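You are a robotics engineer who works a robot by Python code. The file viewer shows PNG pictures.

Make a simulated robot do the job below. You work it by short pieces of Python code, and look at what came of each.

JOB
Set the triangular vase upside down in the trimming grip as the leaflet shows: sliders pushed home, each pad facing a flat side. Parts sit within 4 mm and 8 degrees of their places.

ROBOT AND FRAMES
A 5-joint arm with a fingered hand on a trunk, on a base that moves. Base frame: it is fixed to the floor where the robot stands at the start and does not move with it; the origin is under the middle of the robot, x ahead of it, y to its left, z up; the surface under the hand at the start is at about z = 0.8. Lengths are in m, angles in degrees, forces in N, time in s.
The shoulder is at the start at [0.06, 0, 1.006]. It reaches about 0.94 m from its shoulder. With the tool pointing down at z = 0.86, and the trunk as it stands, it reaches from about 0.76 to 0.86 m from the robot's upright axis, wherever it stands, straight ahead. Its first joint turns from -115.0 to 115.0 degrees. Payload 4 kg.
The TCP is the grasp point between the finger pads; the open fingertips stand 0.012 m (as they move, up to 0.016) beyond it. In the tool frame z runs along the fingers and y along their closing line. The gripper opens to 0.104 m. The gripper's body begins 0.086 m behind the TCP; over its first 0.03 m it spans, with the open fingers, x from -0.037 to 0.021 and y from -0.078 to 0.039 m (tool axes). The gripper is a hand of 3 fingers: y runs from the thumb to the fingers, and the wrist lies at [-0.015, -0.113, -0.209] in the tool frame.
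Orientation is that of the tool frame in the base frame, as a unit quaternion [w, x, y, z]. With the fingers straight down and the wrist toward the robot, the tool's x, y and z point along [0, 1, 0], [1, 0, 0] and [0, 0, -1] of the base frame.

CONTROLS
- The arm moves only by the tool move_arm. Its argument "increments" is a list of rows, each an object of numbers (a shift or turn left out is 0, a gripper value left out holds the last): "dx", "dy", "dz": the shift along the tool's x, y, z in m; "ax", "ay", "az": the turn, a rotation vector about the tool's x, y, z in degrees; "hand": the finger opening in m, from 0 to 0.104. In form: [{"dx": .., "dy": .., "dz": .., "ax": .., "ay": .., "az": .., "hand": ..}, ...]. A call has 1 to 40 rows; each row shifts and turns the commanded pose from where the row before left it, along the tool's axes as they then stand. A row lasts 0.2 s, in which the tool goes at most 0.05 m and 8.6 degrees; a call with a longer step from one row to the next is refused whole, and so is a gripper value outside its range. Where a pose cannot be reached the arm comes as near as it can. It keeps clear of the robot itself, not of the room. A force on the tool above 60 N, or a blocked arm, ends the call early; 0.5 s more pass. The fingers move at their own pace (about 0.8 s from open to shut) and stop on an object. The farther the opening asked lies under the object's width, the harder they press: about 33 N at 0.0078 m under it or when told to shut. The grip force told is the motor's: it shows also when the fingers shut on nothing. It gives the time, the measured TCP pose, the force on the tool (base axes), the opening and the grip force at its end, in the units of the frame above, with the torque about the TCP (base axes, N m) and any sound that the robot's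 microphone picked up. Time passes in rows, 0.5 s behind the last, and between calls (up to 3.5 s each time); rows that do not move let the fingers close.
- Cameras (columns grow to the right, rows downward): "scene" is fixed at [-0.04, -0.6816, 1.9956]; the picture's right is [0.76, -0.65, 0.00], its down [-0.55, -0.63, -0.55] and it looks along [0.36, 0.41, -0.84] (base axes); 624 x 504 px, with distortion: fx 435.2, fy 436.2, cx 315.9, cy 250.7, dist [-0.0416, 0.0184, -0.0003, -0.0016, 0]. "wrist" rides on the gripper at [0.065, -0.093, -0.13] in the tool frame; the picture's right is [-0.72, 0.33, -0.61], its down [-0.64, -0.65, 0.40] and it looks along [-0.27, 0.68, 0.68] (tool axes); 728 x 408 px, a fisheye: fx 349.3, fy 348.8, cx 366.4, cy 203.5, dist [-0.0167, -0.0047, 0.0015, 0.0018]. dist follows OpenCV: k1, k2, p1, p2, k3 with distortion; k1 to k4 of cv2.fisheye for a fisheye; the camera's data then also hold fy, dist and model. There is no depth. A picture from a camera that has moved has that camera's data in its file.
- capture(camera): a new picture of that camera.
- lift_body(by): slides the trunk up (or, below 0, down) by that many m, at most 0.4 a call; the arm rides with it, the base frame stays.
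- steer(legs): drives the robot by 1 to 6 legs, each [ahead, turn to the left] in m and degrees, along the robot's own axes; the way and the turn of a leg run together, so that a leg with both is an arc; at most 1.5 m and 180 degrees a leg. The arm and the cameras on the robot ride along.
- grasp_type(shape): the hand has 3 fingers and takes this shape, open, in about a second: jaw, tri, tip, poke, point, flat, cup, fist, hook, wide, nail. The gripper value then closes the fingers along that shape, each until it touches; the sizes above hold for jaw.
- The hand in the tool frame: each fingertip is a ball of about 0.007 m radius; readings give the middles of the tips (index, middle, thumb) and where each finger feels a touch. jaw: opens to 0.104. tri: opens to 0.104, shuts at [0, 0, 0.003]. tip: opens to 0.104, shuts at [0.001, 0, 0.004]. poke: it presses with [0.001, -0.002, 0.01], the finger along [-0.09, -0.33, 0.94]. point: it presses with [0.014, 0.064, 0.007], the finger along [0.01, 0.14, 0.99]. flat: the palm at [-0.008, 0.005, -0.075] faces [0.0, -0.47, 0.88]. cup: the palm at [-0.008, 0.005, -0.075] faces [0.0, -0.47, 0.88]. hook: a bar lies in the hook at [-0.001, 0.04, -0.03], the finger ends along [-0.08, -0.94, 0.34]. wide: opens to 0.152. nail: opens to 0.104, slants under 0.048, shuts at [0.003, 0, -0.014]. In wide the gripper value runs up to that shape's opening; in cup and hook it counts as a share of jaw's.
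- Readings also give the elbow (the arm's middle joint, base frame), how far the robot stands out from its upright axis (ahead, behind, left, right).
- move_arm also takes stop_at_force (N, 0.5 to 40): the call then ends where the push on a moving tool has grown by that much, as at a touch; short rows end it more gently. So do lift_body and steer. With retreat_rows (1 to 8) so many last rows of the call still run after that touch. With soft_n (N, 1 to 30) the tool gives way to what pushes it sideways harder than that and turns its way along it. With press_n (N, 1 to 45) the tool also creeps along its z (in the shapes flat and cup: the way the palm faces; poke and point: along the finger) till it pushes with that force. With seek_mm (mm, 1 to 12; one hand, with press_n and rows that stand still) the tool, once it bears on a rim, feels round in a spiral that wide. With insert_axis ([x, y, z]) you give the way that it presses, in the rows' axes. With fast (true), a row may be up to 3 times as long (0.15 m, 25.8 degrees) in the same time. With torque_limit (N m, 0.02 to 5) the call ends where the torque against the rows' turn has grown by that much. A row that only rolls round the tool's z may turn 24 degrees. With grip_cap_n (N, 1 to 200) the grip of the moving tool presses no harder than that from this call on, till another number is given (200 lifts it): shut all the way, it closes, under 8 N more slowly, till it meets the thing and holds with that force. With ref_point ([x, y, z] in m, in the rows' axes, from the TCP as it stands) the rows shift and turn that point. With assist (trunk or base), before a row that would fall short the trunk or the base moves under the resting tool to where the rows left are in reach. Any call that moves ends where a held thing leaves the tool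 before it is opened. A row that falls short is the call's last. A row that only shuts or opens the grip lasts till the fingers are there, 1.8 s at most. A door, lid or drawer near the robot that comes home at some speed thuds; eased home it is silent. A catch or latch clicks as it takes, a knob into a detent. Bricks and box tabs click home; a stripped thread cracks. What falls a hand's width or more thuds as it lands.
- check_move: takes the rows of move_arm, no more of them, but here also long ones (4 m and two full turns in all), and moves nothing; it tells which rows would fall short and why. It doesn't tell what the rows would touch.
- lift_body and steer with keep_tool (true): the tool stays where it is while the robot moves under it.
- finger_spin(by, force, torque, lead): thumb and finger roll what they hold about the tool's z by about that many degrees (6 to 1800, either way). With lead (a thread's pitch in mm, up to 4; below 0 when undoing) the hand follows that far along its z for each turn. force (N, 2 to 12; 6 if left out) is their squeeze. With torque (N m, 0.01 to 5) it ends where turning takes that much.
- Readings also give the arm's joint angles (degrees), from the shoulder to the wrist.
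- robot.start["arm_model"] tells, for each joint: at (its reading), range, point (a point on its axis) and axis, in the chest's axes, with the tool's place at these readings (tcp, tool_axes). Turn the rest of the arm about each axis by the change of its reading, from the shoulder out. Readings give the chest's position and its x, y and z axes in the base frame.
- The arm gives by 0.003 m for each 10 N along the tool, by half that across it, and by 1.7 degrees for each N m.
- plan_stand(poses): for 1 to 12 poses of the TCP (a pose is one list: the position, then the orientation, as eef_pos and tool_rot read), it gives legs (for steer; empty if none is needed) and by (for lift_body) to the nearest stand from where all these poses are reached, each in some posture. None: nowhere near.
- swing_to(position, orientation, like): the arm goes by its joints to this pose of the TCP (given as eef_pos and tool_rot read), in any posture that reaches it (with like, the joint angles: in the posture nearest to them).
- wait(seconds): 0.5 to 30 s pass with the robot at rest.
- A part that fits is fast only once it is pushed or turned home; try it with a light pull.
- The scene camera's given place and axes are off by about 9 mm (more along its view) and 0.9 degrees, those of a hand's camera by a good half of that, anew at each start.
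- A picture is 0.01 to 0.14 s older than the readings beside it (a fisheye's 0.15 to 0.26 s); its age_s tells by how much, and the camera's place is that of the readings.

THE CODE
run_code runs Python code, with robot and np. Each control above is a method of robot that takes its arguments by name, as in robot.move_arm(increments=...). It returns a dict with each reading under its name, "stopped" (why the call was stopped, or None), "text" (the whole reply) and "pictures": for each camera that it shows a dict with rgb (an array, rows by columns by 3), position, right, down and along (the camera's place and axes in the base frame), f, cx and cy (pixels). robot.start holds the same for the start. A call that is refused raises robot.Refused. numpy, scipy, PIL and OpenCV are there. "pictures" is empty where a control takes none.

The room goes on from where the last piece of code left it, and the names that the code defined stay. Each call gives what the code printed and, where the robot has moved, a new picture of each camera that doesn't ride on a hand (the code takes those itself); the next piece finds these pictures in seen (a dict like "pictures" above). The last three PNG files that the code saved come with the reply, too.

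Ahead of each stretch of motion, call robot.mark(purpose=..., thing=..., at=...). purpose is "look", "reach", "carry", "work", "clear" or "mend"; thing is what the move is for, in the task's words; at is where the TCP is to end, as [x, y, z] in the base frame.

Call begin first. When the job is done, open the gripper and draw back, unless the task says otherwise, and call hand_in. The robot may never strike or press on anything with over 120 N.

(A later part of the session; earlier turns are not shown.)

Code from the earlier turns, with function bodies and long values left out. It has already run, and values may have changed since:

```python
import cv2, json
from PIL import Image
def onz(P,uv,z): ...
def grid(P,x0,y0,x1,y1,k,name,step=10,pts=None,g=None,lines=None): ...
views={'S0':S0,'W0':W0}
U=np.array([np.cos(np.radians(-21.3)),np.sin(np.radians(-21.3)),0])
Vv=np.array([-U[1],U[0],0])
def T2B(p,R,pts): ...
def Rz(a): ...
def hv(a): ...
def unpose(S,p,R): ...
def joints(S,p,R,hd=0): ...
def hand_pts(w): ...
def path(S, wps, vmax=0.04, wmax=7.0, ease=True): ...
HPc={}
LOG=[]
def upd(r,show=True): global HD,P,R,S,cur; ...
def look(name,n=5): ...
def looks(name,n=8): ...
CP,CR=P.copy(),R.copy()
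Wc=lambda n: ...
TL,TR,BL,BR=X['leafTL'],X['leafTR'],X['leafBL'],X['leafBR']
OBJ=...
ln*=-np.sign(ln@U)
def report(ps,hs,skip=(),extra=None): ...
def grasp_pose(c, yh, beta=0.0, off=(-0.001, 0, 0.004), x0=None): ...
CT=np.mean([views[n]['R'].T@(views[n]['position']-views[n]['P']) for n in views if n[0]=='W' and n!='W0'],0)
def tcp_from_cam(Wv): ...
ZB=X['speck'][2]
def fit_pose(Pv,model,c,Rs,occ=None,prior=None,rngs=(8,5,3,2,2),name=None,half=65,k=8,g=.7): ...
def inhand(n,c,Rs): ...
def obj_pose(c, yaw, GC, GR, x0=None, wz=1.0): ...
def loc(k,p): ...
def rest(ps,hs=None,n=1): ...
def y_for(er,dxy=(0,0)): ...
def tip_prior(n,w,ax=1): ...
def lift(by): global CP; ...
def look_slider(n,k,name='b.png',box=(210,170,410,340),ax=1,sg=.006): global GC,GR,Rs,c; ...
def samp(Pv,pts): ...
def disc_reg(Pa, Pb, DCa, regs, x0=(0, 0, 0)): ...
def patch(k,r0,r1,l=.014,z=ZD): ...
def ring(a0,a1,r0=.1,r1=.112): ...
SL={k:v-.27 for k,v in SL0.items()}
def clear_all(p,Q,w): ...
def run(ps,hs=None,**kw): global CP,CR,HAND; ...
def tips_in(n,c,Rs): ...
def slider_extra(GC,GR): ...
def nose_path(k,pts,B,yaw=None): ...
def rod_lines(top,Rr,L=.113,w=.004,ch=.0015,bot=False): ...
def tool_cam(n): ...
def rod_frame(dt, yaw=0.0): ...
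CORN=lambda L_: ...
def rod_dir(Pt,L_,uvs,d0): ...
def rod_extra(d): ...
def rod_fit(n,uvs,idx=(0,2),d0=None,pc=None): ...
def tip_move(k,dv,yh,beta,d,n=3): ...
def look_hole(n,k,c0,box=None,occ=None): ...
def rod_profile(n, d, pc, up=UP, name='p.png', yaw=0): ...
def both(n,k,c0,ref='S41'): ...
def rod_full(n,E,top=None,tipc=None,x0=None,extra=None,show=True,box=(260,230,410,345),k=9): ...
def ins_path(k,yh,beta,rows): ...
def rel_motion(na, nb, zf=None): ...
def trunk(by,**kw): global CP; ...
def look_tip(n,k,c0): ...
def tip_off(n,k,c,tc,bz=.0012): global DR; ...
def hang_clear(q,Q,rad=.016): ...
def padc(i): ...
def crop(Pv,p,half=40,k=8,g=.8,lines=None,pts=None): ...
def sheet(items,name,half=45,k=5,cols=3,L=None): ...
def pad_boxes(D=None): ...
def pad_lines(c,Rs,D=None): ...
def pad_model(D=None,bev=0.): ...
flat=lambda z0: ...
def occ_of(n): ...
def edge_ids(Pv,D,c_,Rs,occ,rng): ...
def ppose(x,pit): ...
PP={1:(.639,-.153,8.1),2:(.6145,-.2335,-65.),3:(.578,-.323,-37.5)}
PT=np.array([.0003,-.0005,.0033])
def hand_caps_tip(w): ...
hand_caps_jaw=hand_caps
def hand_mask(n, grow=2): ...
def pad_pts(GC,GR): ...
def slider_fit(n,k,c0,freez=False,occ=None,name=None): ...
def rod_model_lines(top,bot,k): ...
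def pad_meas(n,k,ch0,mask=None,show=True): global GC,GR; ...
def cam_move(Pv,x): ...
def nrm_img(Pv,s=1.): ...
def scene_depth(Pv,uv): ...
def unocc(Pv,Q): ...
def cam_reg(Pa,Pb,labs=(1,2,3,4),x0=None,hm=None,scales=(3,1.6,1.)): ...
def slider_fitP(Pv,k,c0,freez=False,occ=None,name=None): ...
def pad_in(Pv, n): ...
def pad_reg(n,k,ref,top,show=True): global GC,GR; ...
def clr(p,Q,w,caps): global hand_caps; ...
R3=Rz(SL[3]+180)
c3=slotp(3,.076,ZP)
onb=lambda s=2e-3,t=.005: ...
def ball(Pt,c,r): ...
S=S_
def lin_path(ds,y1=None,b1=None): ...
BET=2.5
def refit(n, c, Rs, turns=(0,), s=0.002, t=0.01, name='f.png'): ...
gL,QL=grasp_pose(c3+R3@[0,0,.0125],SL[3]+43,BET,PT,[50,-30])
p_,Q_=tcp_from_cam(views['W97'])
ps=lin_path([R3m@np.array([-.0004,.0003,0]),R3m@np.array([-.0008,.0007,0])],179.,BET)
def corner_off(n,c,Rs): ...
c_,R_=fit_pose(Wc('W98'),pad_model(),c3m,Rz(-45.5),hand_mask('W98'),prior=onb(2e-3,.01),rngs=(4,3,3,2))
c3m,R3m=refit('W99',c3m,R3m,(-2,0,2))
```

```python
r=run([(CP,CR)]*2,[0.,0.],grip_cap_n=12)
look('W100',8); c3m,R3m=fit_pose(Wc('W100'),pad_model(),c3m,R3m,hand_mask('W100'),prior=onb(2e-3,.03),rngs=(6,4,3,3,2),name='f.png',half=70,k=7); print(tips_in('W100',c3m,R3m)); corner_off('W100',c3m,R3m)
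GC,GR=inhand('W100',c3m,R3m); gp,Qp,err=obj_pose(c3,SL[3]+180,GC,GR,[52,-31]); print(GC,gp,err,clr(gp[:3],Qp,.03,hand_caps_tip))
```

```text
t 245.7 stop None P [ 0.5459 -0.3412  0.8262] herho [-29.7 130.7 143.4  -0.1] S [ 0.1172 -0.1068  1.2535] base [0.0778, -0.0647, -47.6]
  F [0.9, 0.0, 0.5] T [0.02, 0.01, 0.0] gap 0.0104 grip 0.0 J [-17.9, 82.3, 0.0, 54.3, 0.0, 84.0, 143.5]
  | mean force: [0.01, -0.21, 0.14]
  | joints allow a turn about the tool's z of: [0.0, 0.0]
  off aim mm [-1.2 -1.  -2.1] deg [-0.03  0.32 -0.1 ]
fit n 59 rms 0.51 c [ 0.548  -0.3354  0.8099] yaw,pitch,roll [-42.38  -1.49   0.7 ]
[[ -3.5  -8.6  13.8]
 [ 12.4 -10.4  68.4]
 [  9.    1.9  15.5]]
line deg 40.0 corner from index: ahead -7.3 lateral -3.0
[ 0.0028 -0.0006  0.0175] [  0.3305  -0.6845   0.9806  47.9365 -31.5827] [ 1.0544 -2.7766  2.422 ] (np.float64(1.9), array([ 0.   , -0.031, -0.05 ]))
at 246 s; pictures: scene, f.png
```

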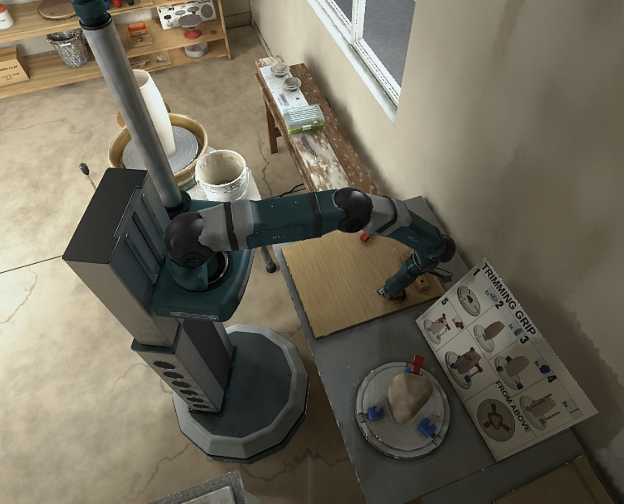

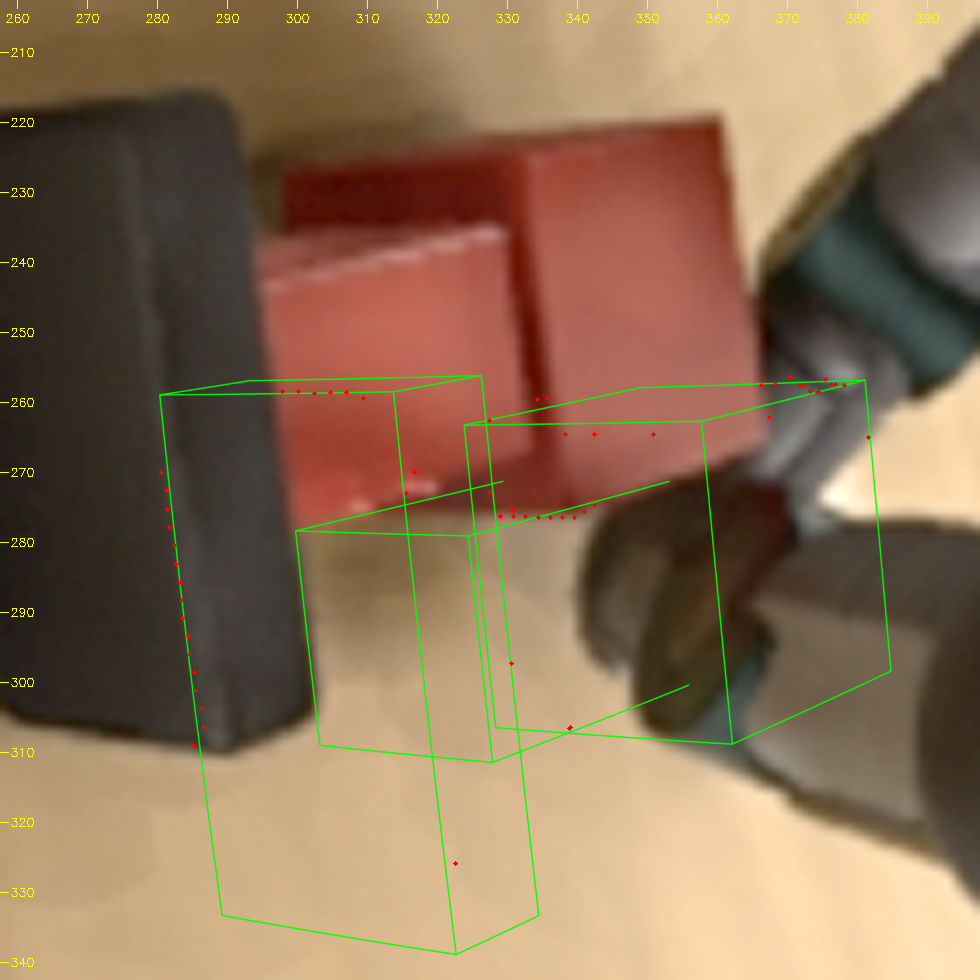

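```python
q=onz(Wc('W100'),np.array([[332,224],[360.5,219],[367,265.5],[338.5,276]]),ZB+.0205); cc=q.mean(0); dd=(q[0]+q[3]-q[1]-q[2]); yaw=np.degrees(np.arctan2(dd[1],dd[0])); print(cc,yaw)
c3m,R3m=fit_pose(Wc('W100'),pad_model(),np.r_[cc[:2],ZB],Rz(yaw),hand_mask('W100'),prior=onb(2e-3,.01),rngs=(8,6,4,3,3,2),name='f.png',half=70,k=7); print(tips_in('W100',c3m,R3m))
PJ=np.array([-.0012,-.0005,.0035])
S_=S.copy(); HD_=HD; B0=np.array(cur['robot x, y, heading'])
def drive(legs,b=B0):
    x,y,h=b
    for a,t in legs:
        ch=a if abs(t)<1e-6 else a*np.sin(np.radians(t/2))/np.radians(t/2); x+=ch*np.cos(np.radians(h+t/2)); y+=ch*np.sin(np.radians(h+t/2)); h+=t
    return np.array([x,y,h])
for legs in([],[[0,-75]],[[.09,-80]],[[0,-75],[.075,0]],[[0,-60],[.07,-25]],[[0,55],[-.15,0],[0,-70]],[[0,55],[-.15,0]]):
    b=drive(legs); S=np.r_[b[:2]+.06*hv(b[2])[:2],S_[2]]
    g,Q=grasp_pose(c3+R3@[.001,.001,.012],SL[3]+46,1,PJ,[52,-20]); lean=np.degrees(np.arcsin(-Q[2,0]))
    print(legs,'u,v',round(b[:2]@U[:2],3),round(b[:2]@Vv[:2],3),'hd',round(b[2]),'e,rho',g[3:].round(1),'lean %.1f'%lean,joints(S,g[:3],Q,b[2])[0].round(),clr(g[:3],Q,.026,hand_caps_jaw)[0],clr(g[:3],Q,.036,hand_caps_jaw)[0],loc(3,g[:3]+Q@CT).round(3))
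S=S_
print([ (l['clock'],l['robot x, y, heading']) for i,l in enumerate(LOG) if i==0 or np.abs(np.subtract(l['robot x, y, heading'],LOG[i-1]['robot x, y, heading'])).max()>.3])
Sx=looks('S100',8); ring=lambda b,r,z:np.array([[b[0]+r*np.cos(t),b[1]+r*np.sin(t),z] for t in np.linspace(0,2*np.pi,40)])
grid(Sx,40,150,470,504,3,'a.png',step=20,g=.8,lines=[ring(B0,.326,.1),ring(drive([[0,-75],[.075,0]]),.326,.1)])
```

```text
[ 0.5473 -0.3612  0.8313] -38.81607037499527
fit n 176 rms 0.41 c [ 0.5482 -0.3622  0.8124] yaw,pitch,roll [-37.64  -0.13  -0.24]
[[-21.   12.6  11.2]
 [ -6.7   8.8  66.2]
 [ -7.7  22.1  13.4]]
[] u,v 0.096 -0.032 hd -48 e,rho [ 48.6 -34.6] lean 22.1 [ 22.  46. 103. -10. -35.] 2.3 0.9 [[-0.069  0.012  1.076]]
[[0, -75]] u,v 0.096 -0.032 hd -123 e,rho [ 50.9 -26.9] lean 16.6 [-59.  48.  96.  -3. -27.] 5.9 4.6 [[-0.061  0.005  1.086]]
[[0.09, -80]] u,v 0.129 -0.108 hd -128 e,rho [ 51.9 -22.5] lean 13.6 [-68.  41. 111. -10. -22.] 7.9 6.6 [[-0.057  0.002  1.091]]
[[0, -75], [0.075, 0]] u,v 0.081 -0.106 hd -123 e,rho [ 52.4 -19.5] lean 11.8 [-65.  45. 103.  -5. -20.] 9.1 7.8 [[-0.054 -0.001  1.094]]
[[0, -60], [0.07, -25]] u,v 0.085 -0.101 hd -133 e,rho [ 52.3 -19.8] lean 12.0 [-75.  46. 101.  -4. -20.] 9.0 7.7 [[-0.055 -0.001  1.094]]
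[[0, 55], [-0.15, 0], [0, -70]] u,v -0.036 -0.104 hd -63 e,rho [ 52.7 -17.6] lean 10.6 [ -6.  52.  87.   3. -18.] 10.0 8.7 [[-0.053 -0.003  1.096]]
[[0, 55], [-0.15, 0]] u,v -0.036 -0.104 hd 7 e,rho [ 51.6 -23.5] lean 14.4 [ 68.  56.  79.   7. -24.] 7.4 6.1 [[-0.058  0.002  1.09 ]]
[(1.3, [0.0007, 0.0015, 0.1]), (2.9, [-0.0003, -0.0022, -2.7]), (5.2, [0.0011, -0.0019, -46.1]), (8.4, [-0.0454, 0.1488, -72.4]), (27.2, [0.0778, -0.0647, -47.6])]
at 246 s; pictures: f.png, a.png
```

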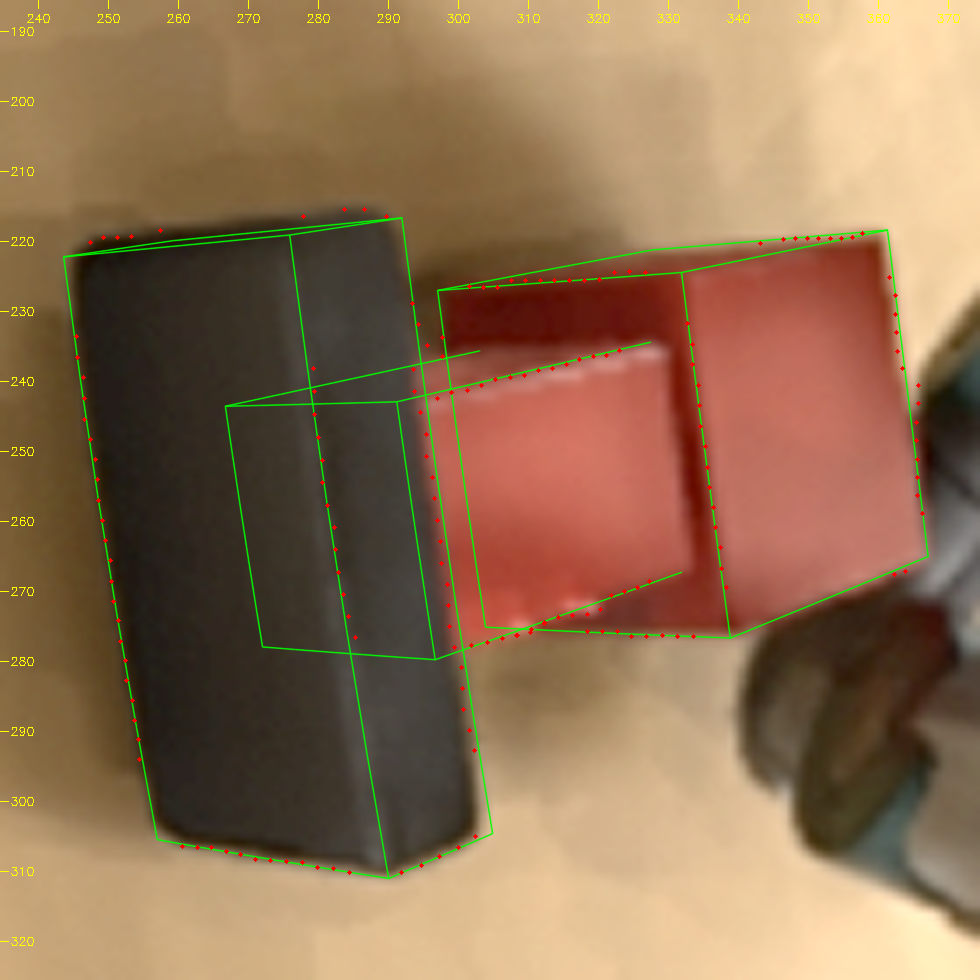

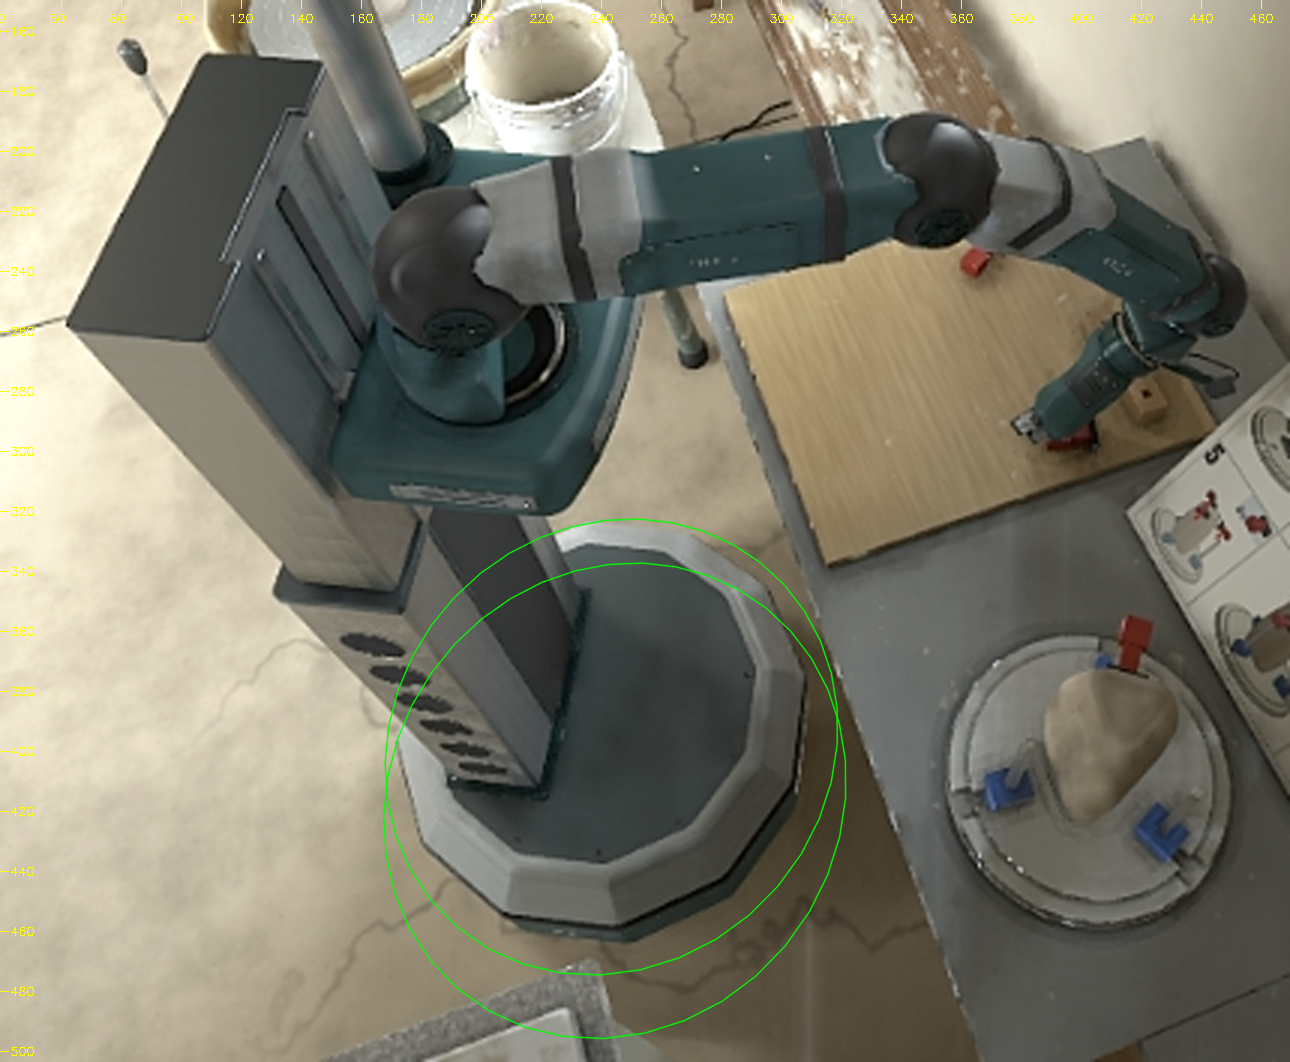

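```python
PP[3]=(c3m[0],c3m[1],-37.8); c3b=np.r_[c3m[:2],ZB]; R3b=Rz(-37.8); OBJ['P3']=(c3b+[0,0,.01],c3b+[0,0,.01]+.028*hv(PP[3][2]),.017)
LEGS=[[.10,-85]]; b=drive(LEGS); S=np.r_[b[:2]+.06*hv(b[2])[:2],S_[2]]; BET=1.5
gB,QB=grasp_pose(c3+R3@[.001,.001,.012],SL[3]+46,BET,PJ,[52,-20]); print(b,b[:2]@U[:2],b[:2]@Vv[:2],gB)
SB=S.copy(); out=[]
for ph in(-58,-56,-54,-52,-50):
    S=S_; cc=c3b+[-.004,-.004,0]; g,Q=grasp_pose(cc+Rz(ph)@[.001,.001,.012],ph+226,BET,PJ,[128,155]); S=SB
    print(ph,g[3:].round(1),'lean %.1f'%np.degrees(np.arcsin(-Q[2,0])),obj_pose(c3,SL[3]+180,Q.T@(cc-g[:3]),Q.T@Rz(ph),gB[3:])[2].round(1))
S=S_
hand_caps=hand_caps_jaw; HPc.clear()
W0=.048; TH=np.array([0,-(W0/2+.008),.003]); YH=-53.+226
g,Q=grasp_pose(c3b+R3b@[.022,.022,.034],YH,BET,TH,[128,155]); print(g,(g[:3]+Q@CT)@Vv)
h,e,rho,_=unpose(S,CP,CR)
ps,hs=path(S,[[*CP,e,rho,.02],[*(CP+[0,.001,.016]),e,rho+3,.02],[*g,.03]],vmax=.03,wmax=6.)
ok=report(ps,[.02]*len(ps),skip=('floor',))
for px in[(240,471),(244,504),(150,504)]:
    for z in(.75,.9): q=onz(Sx,np.array([px],float),z)[0]; print(px,z,'u,v',round(q@U,3),round(q@Vv,3))
```

```text
[   0.0776   -0.1558 -132.6   ] 0.12892424493182048 -0.11693436053017017 [  0.3285  -0.6847   0.9783  52.5846 -21.3702]
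-58 [128.1 155.2] lean 15.0 [ 0.7 -1.2  1. ]
-56 [128.8 152.3] lean 17.0 [ 1.3 -2.2  1.8]
-54 [129.6 149.3] lean 19.0 [ 1.9 -3.2  2.8]
-52 [130.5 146.3] lean 21.1 [ 2.6 -4.2  3.8]
-50 [131.5 143.3] lean 23.3 [ 3.2 -5.3  4.8]
[  0.5471  -0.3553   0.8468 129.4017 149.9783] -0.21089999613155164
4 [('P3', 3), ('P3', 8), ('P3', 4), ('P3', 3)]
J min [-18.  79.  55.  84. 144.] max [-17.  81.  57.  84. 150.]
every row is in reach
(240, 471) 0.75 u,v 0.073 -0.439
(240, 471) 0.9 u,v 0.09 -0.464
(244, 504) 0.75 u,v 0.063 -0.516
(244, 504) 0.9 u,v 0.082 -0.532
(150, 504) 0.75 u,v -0.16 -0.435
(150, 504) 0.9 u,v -0.115 -0.461
at 246 s; pictures: scene
```

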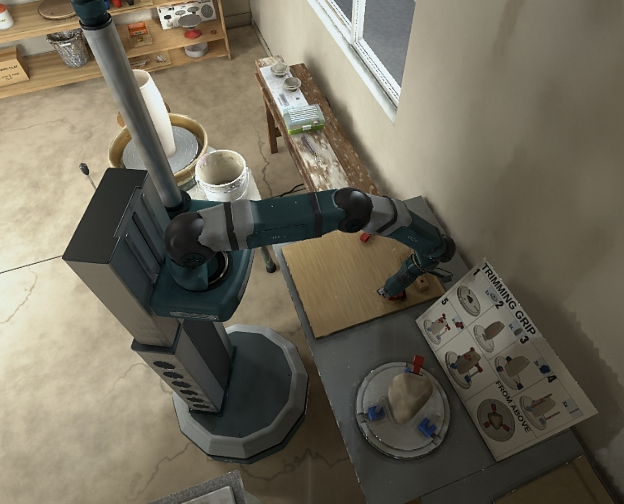

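```python
hand_caps=hand_caps_tip; HPc.clear()
THC=np.array([0,-.0075,.003])
def th_pose(p,yh=170.,beta=25.):
    return grasp_pose(c3b+R3b@(np.array(p)*1e-3),yh,beta,THC,[105,155])
h,e,rho,_=unpose(S,CP,CR)
g1=th_pose((0,4,44),174,14)[0]; g2_=th_pose((5,-21,34))[0]; g3_=th_pose((6,-24,18.5))[0]; g4=th_pose((6,-19,17))[0]; g5=th_pose((6,-3,17))[0]
wps=[[*CP,e,rho,0],[*(CP+[0,.002,.02]),e-3,rho+1,0],[*g1,0],[*g2_,0],[*g3_,0]]
ps,hs=path(S,wps,vmax=.015,wmax=5.)
ps+=[(lambda gq:(gq[0][:3],gq[1]))(th_pose((6,y_,17))) for y_ in(-20,-16,-11.5,-7,-3)]
ok=report(ps,[0.]*len(ps),skip=('P3',)); print(g3_,[round(float((q+Q@CT-BL)@ln),3) for q,Q in ps],[round(float((q+Q@CT)@Vv),3) for q,Q in ps])
def pad_dist(p,Q,w,c,Rs):
    HP,HR=hand_pts(w); l=(T2B(p,Q,HP)-c)@Rs; d=np.min([np.linalg.norm(np.maximum(np.maximum(np.array(lo)-l,l-np.array(hi)),0),axis=1) for lo,hi in pad_boxes()],0)-HR; return round(d.min()*1e3,1)
print([pad_dist(q,Q,0.,c3b,R3b) for q,Q in ps])
```

```text
15 [('floor', 12), ('floor', 22), ('leaf', 27), ('leaf', 31), ('floor', 33), ('floor', 31), ('floor', 28), ('floor', 20), ('floor', 10), ('floor', 5), ('floor', 3), ('floor', 3), ('floor', 3), ('floor', 3), ('floor', 3)]
J min [-18.  62.  56.  40. 143.] max [-13.  81.  91.  83. 155.]
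every row is in reach
[  0.5302  -0.3838   0.8288 103.333  152.2738] [0.0, 0.01, 0.027, 0.041, 0.055, 0.07, 0.084, 0.095, 0.09, 0.087, 0.085, 0.085, 0.084, 0.083, 0.082] [-0.191, -0.19, -0.193, -0.203, -0.212, -0.219, -0.226, -0.234, -0.237, -0.238, -0.234, -0.23, -0.225, -0.22, -0.216]
[np.float64(3.3), np.float64(7.6), np.float64(12.0), np.float64(12.7), np.float64(12.8), np.float64(11.1), np.float64(9.5), np.float64(9.7), np.float64(5.7), np.float64(5.7), np.float64(1.7), np.float64(-2.3), np.float64(-6.8), np.float64(-7.5), np.float64(-7.5)]
at 246 s; pictures: scene
```

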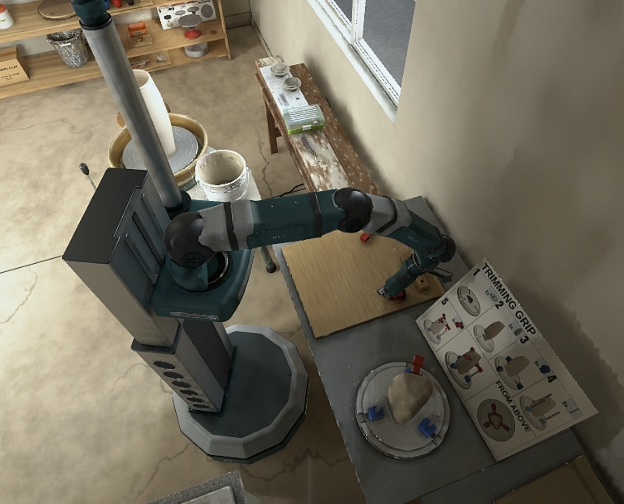

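```python
def th_pose(p,yh=170.,beta=15.):
    return grasp_pose(c3b+R3b@(np.array(p)*1e-3),yh,beta,THC,[115,155])
g1=th_pose((0,4,40),174,10)[0]; g2_=th_pose((5,-21,32))[0]; g3_=th_pose((6,-24,17))[0]
wps=[[*CP,e,rho,0],[*(CP+[0,.002,.018]),e-2,rho+1,0],[*g1,0],[*g2_,0],[*g3_,0]]
ps,hs=path(S,wps,vmax=.018,wmax=5.)
ps2=[(lambda gq:(gq[0][:3],gq[1]))(th_pose((6,y_,15.5))) for y_ in(-20,-15.5,-11,-6.5,-3)]
ok=report(ps+ps2,[0.]*len(ps+ps2),skip=('P3',)); print([round(float((q+Q@CT-BL)@ln),3) for q,Q in ps+ps2],[pad_dist(q,Q,0.,c3b,R3b) for q,Q in ps])
if ok:
    robot.mark(purpose='mend',thing='second pad',at=[float(x) for x in ps2[-1][0]])
    r=run(ps+ps2,grip_cap_n=3)
    Wp=look('W101',8); Image.fromarray(Wp['rgb']).resize((1456,816),Image.LANCZOS).save('a.png')
```

```text
13 [('floor', 12), ('leaf', 23), ('leaf', 22), ('leaf', 23), ('floor', 28), ('floor', 22), ('floor', 11), ('floor', 6), ('floor', 4), ('floor', 4), ('floor', 4), ('floor', 4), ('floor', 4)]
J min [-18.  68.  56.  58. 143.] max [-13.  81.  78.  83. 153.]
every row is in reach
[0.0, 0.011, 0.025, 0.037, 0.05, 0.061, 0.057, 0.053, 0.052, 0.051, 0.051, 0.05, 0.049] [np.float64(3.5), np.float64(8.6), np.float64(9.9), np.float64(9.9), np.float64(8.2), np.float64(8.5), np.float64(5.6), np.float64(5.7)]
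t 246.5 stop stopped in row 1: the held thing left the tool; the commanded pose is now the measured one P [ 0.5461 -0.3412  0.826 ] herho [-29.6 130.7 143.4  -0.1] S [ 0.1173 -0.1068  1.2535] base [0.0778, -0.0647, -47.6]
  F [0.4, 0.0, 0.4] T [-0.03, 0.03, 0.02] gap 0.0004 grip 10.9 J [-17.9, 82.3, 0.0, 54.2, 0.0, 84.0, 143.5]
  | joints allow a turn about the tool's z of: [0.0, 0.0]
  | stopped in row 1: the held thing left the tool; the commanded pose is now the measured one
  off aim mm [ 3.  26.2 -1.2] deg [12.99 11.59 10.61]
at 247 s; pictures: scene, a.png
```

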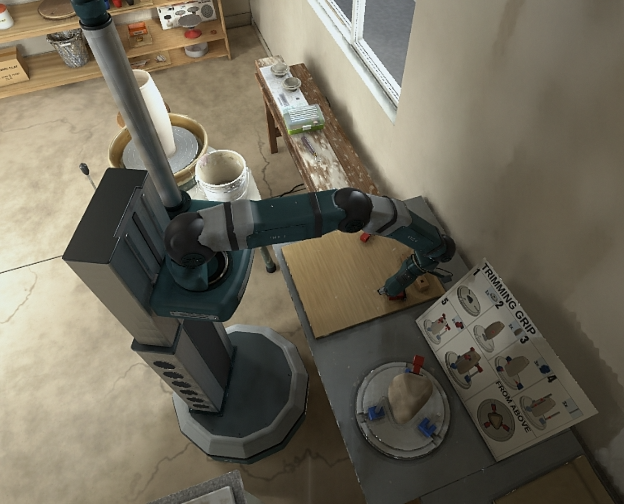

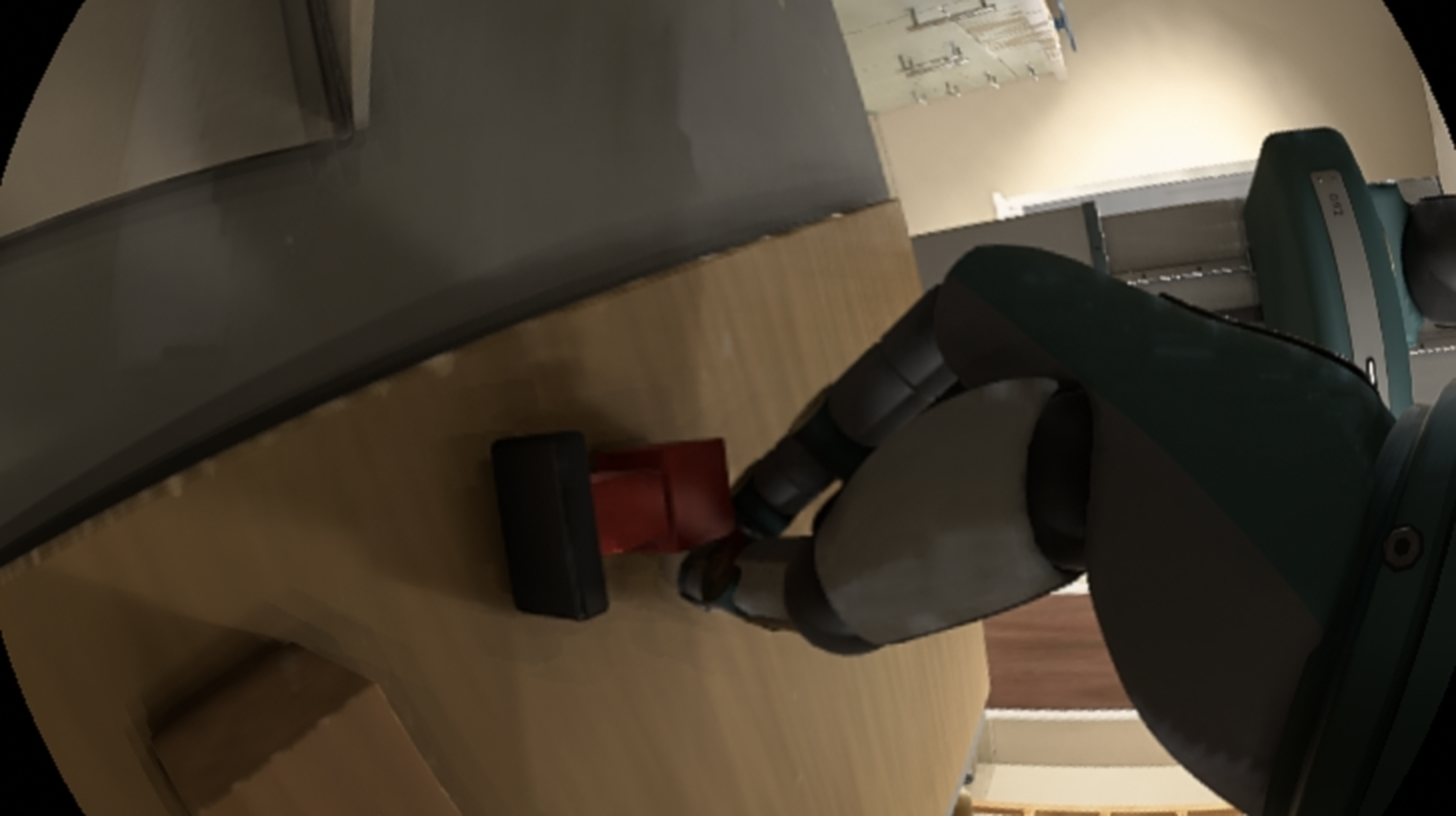

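```python
h,e,rho,_=unpose(S,CP,CR)
wps=[[*CP,e,rho,0],[*(CP+[0,.002,.018]),e-2,rho+1,0],[*g1,0],[*g2_,0],[*g3_,0]]
ps,hs=path(S,wps,vmax=.018,wmax=5.)
r=run(ps+ps2,grip_cap_n=3)
Wp=look('W101',8); Image.fromarray(Wp['rgb']).resize((1456,816),Image.LANCZOS).save('a.png')
```

```text
t 249.7 stop None P [ 0.5422 -0.3671  0.828 ] herho [-31.7 113.8 153.5  -0.1] S [ 0.1171 -0.1067  1.2535] base [0.0778, -0.0647, -47.6]
  F [0.5, -0.3, 1.1] T [-0.04, 0.0, -0.01] gap 0.0004 grip 2.6 J [-15.9, 70.0, 0.0, 76.5, 0.0, 57.4, 153.6]
  | joints allow a turn about the tool's z of: [0.0, 0.0]
  off aim mm [-0.9  0.3  0.8] deg [-0.21 -0.09 -0.02]
at 250 s; pictures: scene, a.png
```

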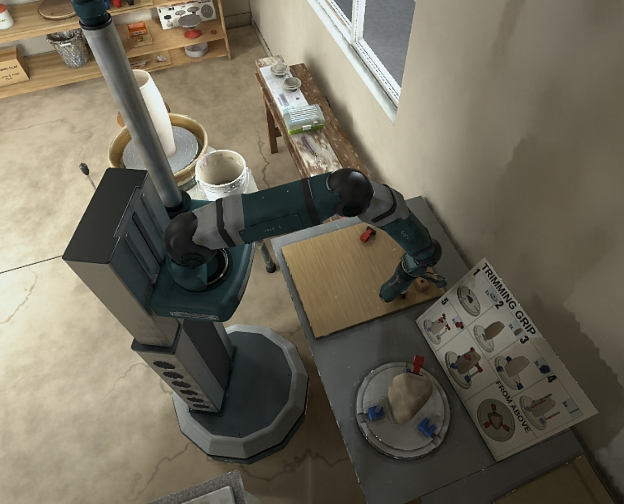

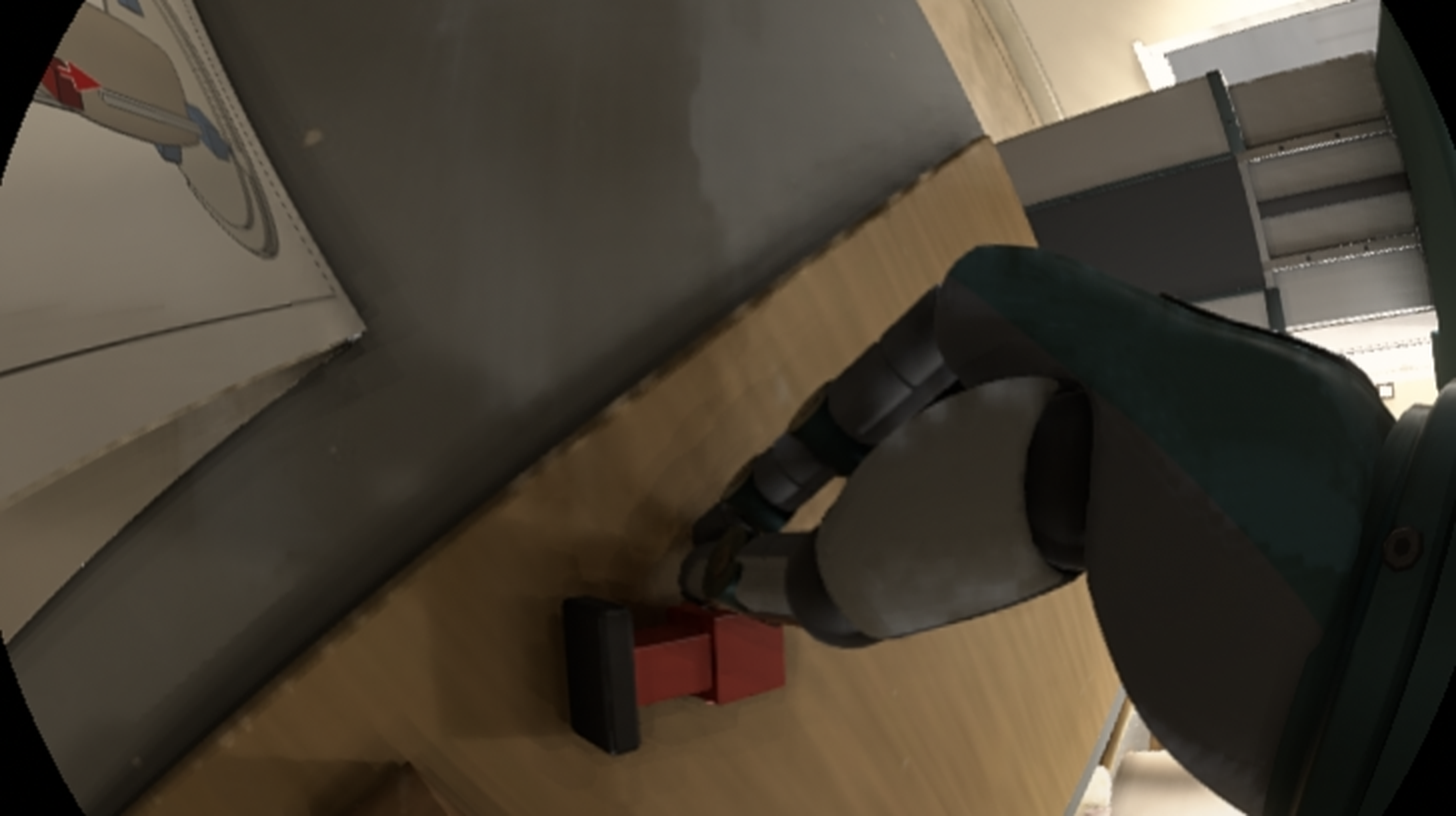

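```python
q=onz(Wc('W101'),np.array([[356,307],[391.5,310],[392.5,342.5],[358,352]]),ZB+.02); cc=q.mean(0); dd=(q[0]+q[3]-q[1]-q[2]); yaw=np.degrees(np.arctan2(dd[1],dd[0])); print(cc,yaw)
oc=np.zeros((408,728),np.uint8); cv2.fillPoly(oc,[np.array([(336,280),(341,302),(370,312),(400,316),(420,328),(560,300),(560,200),(350,240)],np.int32)],1)
c3m,R3m=fit_pose(Wc('W101'),pad_model(),np.r_[cc[:2],ZB],Rz(yaw),oc>0,prior=onb(2e-3,.01),rngs=(8,6,4,3,3,2),name='f.png',half=70,k=7); print(tips_in('W101',c3m,R3m),c3m@U,c3m@Vv)
```

```text
[ 0.5662 -0.3478  0.8308] -63.47286794399112
fit n 203 rms 0.35 c [ 0.5654 -0.3493  0.8123] yaw,pitch,roll [-55.9    0.56  -0.46]
[[  1.8 -29.6   9.9]
 [ -4.6 -34.3  68.6]
 [  6.3 -20.7  14.6]] 0.6537061789916988 -0.1200910459354706
at 250 s; pictures: f.png
```

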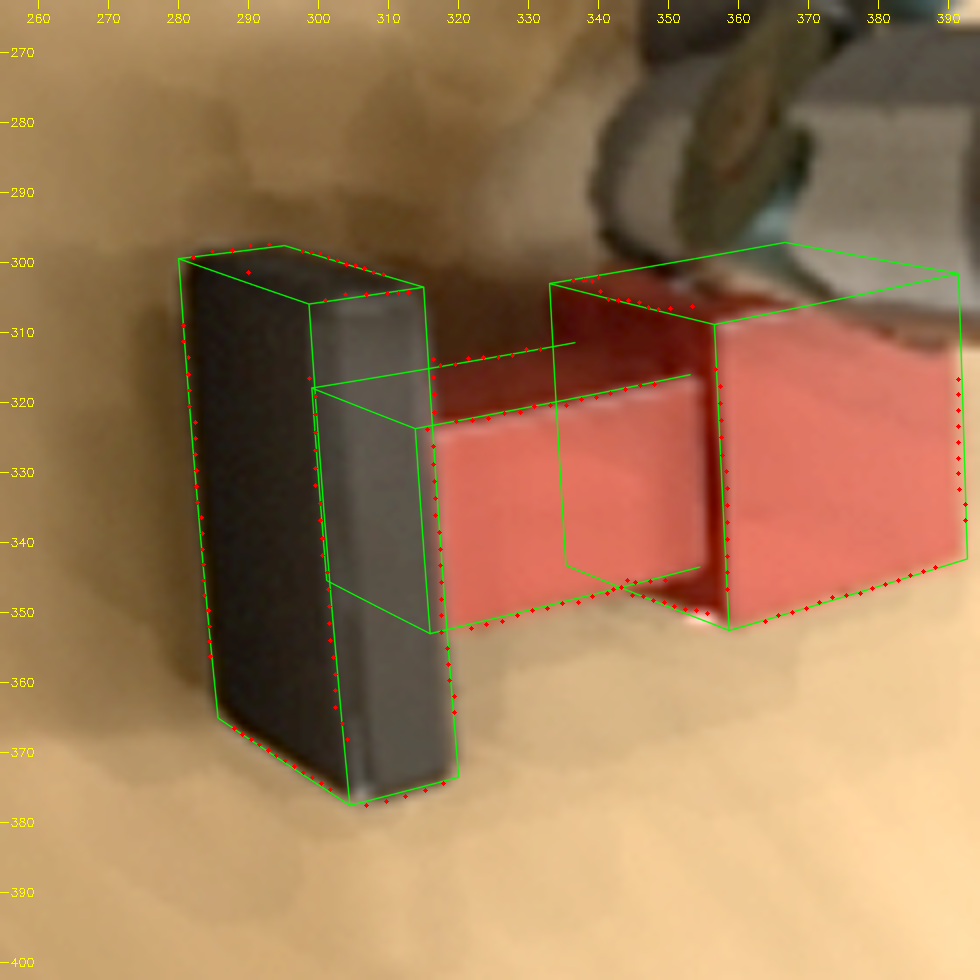

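```python
c3b=np.r_[c3m[:2],ZB]; R3b=Rz(-55.9); PP[3]=(c3b[0],c3b[1],-55.9); OBJ['P3']=(c3b+[0,0,.01],c3b+[0,0,.01]+.028*hv(PP[3][2]),.017)
YH=-55.9+225.8; PJ0=np.array([0,-.0005,.0033])
g,Q=grasp_pose(c3b+R3b@[.0033,.0003,.038],YH,BET,PJ0,[128,155]); print(g,(g[:3]+Q@CT)@Vv,(g[:3]+Q@CT-BL)@ln)
h,e,rho,_=unpose(S,CP,CR)
ps,hs=path(S,[[*CP,e,rho,0],[*(CP+[0,-.001,.016]),e+3,rho,0],[*g,0]],vmax=.018,wmax=5.)
ok=report(ps,[0.]*len(ps),skip=('P3',)); print([pad_dist(q,Q,0.,c3b,R3b) for q,Q in ps])
if ok:
    robot.mark(purpose='reach',thing='second pad',at=[float(x) for x in g[:3]+[0,0,-.024]])
    r=run(ps)
    r=upd(robot.grasp_type(shape='jaw')); hand_caps=hand_caps_jaw; HPc.clear()
    Wp=look('W102',8); Image.fromarray(Wp['rgb']).resize((1456,816),Image.LANCZOS).save('a.png')
    c3m,R3m=fit_pose(Wc('W102'),pad_model(),c3b,R3b,None,prior=onb(2e-3,.01),rngs=(8,6,4,3,3,2),name='f.png',half=70,k=7); print(tips_in('W102',c3m,R3m))
```

```text
[  0.5668  -0.3526   0.852  127.8378 156.4706] -0.1992681598570129 0.00821925083623955
6 [('floor', 9), ('floor', 19), ('leaf', 23), ('leaf', 13), ('leaf', 11), ('leaf', 13)]
J min [-19.  70.  53.  59. 153.] max [-16.  80.  75.  85. 156.]
every row is in reach
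[np.float64(4.6), np.float64(8.3), np.float64(10.1), np.float64(10.4), np.float64(10.1), np.float64(10.3)]
t 251.4 stop None P [ 0.5659 -0.353   0.8514] herho [-28.7 127.7 156.6  -0.1] S [ 0.1173 -0.1069  1.2535] base [0.0778, -0.0647, -47.6]
  F [-0.5, 0.0, 0.2] T [-0.02, -0.05, -0.01] gap 0.0004 grip 3.2 J [-18.9, 79.7, 0.0, 53.6, 0.0, 84.4, 156.6]
  | joints allow a turn about the tool's z of: [0.0, 0.0]
  off aim mm [-0.9 -0.4 -0.6] deg [-0.18 -0.   -0.07]
t 252.3 stop None P [ 0.5656 -0.3528  0.8527] herho [-28.7 127.7 156.6  -0.1] S [ 0.1172 -0.1068  1.2535] base [0.0778, -0.0647, -47.6]
  F [-0.1, 0.0, 0.5] T [-0.03, 0.01, -0.04] gap 0.0938 grip 0.1 J [-18.9, 79.5, 0.0, 53.8, 0.0, 84.4, 156.6]
fit n 202 rms 0.38 c [ 0.5645 -0.3499  0.8112] yaw,pitch,roll [-56.82   0.17  -0.22]
[[-32.2 -43.5  35. ]
 [-40.4 -27.5  38.1]
 [ 41.1  42.4  40.5]]
at 253 s; pictures: scene, a.png, f.png
```

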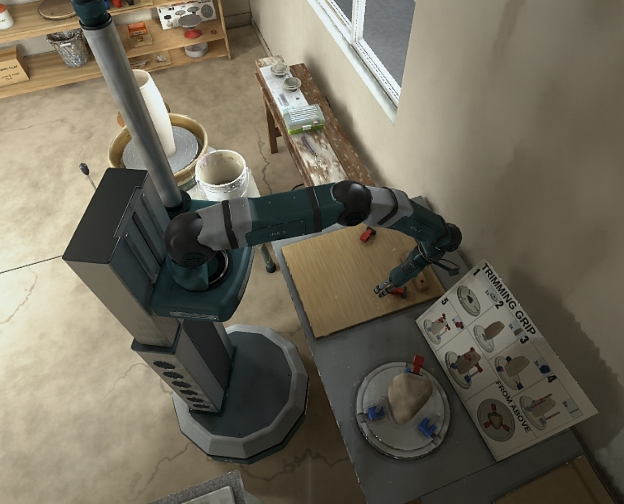

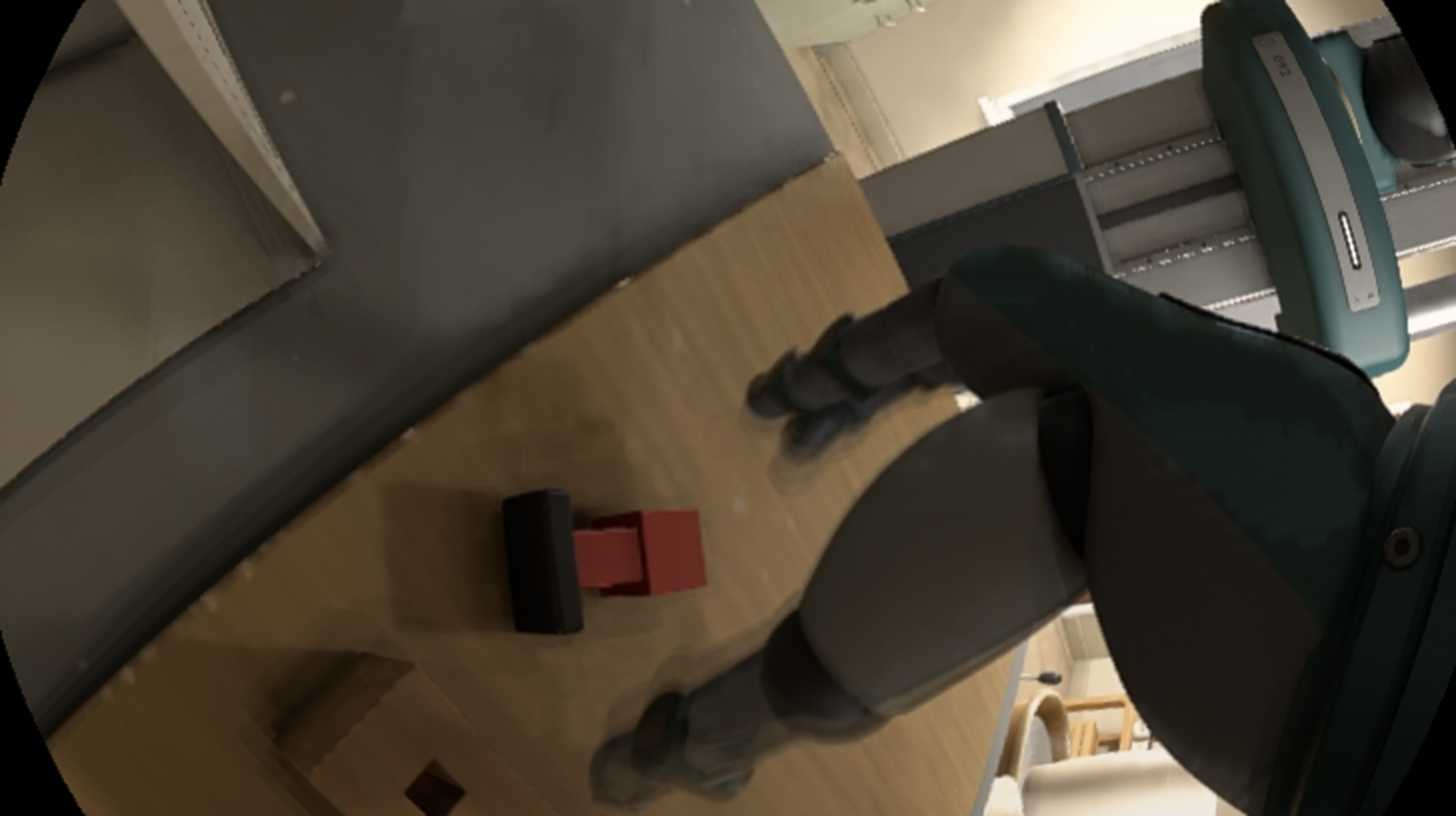

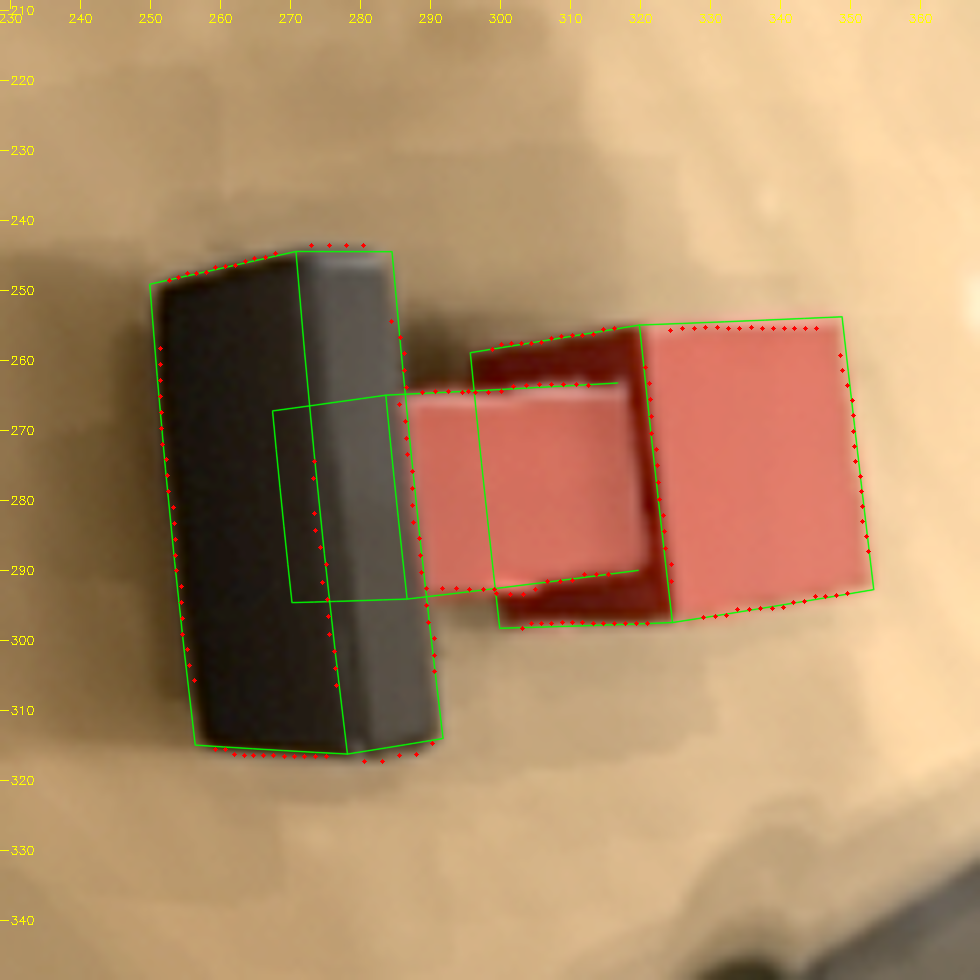

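```python
p_,Q_=tcp_from_cam(views['W102']); m=(p_+Q_@PJ0-c3m)@R3m; print(m*1e3,np.degrees(np.arctan2(Q_[1,1],Q_[0,1])))
dv=R3m@(np.array([.0036,.0003,.0132])-m); print(dv)
ps=lin_path([dv*f for f in(.04,.12,.3,.55,.8,.95,1.)],-56.4+225.8,BET)
r=run(ps,[.07,.045,.036,.036,.036,.036,.036],grip_cap_n=6)
look('W103',8)
c3m,R3m=fit_pose(Wc('W103'),pad_model(),c3m,R3m,hand_mask('W103'),prior=onb(2e-3,.01),rngs=(8,6,4,3,3,2),name='f.png',half=70,k=7); print(tips_in('W103',c3m,R3m))
```

```text
[ 2.8091  2.6363 37.9089] 169.98768144248885
[-0.0016 -0.0019 -0.0247]
t 256.6 stop None P [ 0.5639 -0.3545  0.8289] herho [-29.  127.9 157.   -0.1] S [ 0.1172 -0.1068  1.2535] base [0.0778, -0.0647, -47.6]
  F [-0.5, 0.1, -0.9] T [0.0, -0.04, -0.04] gap 0.036 grip 0.1 J [-18.7, 83.4, 0.0, 50.3, 0.0, 84.1, 157.1]
  | joints allow a turn about the tool's z of: [0.0, 0.0]
  off aim mm [-1.3  0.   1.6] deg [-0.1   0.21 -0.19]
fit n 160 rms 0.39 c [ 0.5645 -0.35    0.8117] yaw,pitch,roll [-56.62   0.06   0.15]
[[-10.6 -21.5   9.9]
 [-23.7 -10.9  14.1]
 [ 20.   18.3  13.5]]
at 257 s; pictures: scene, f.png
```

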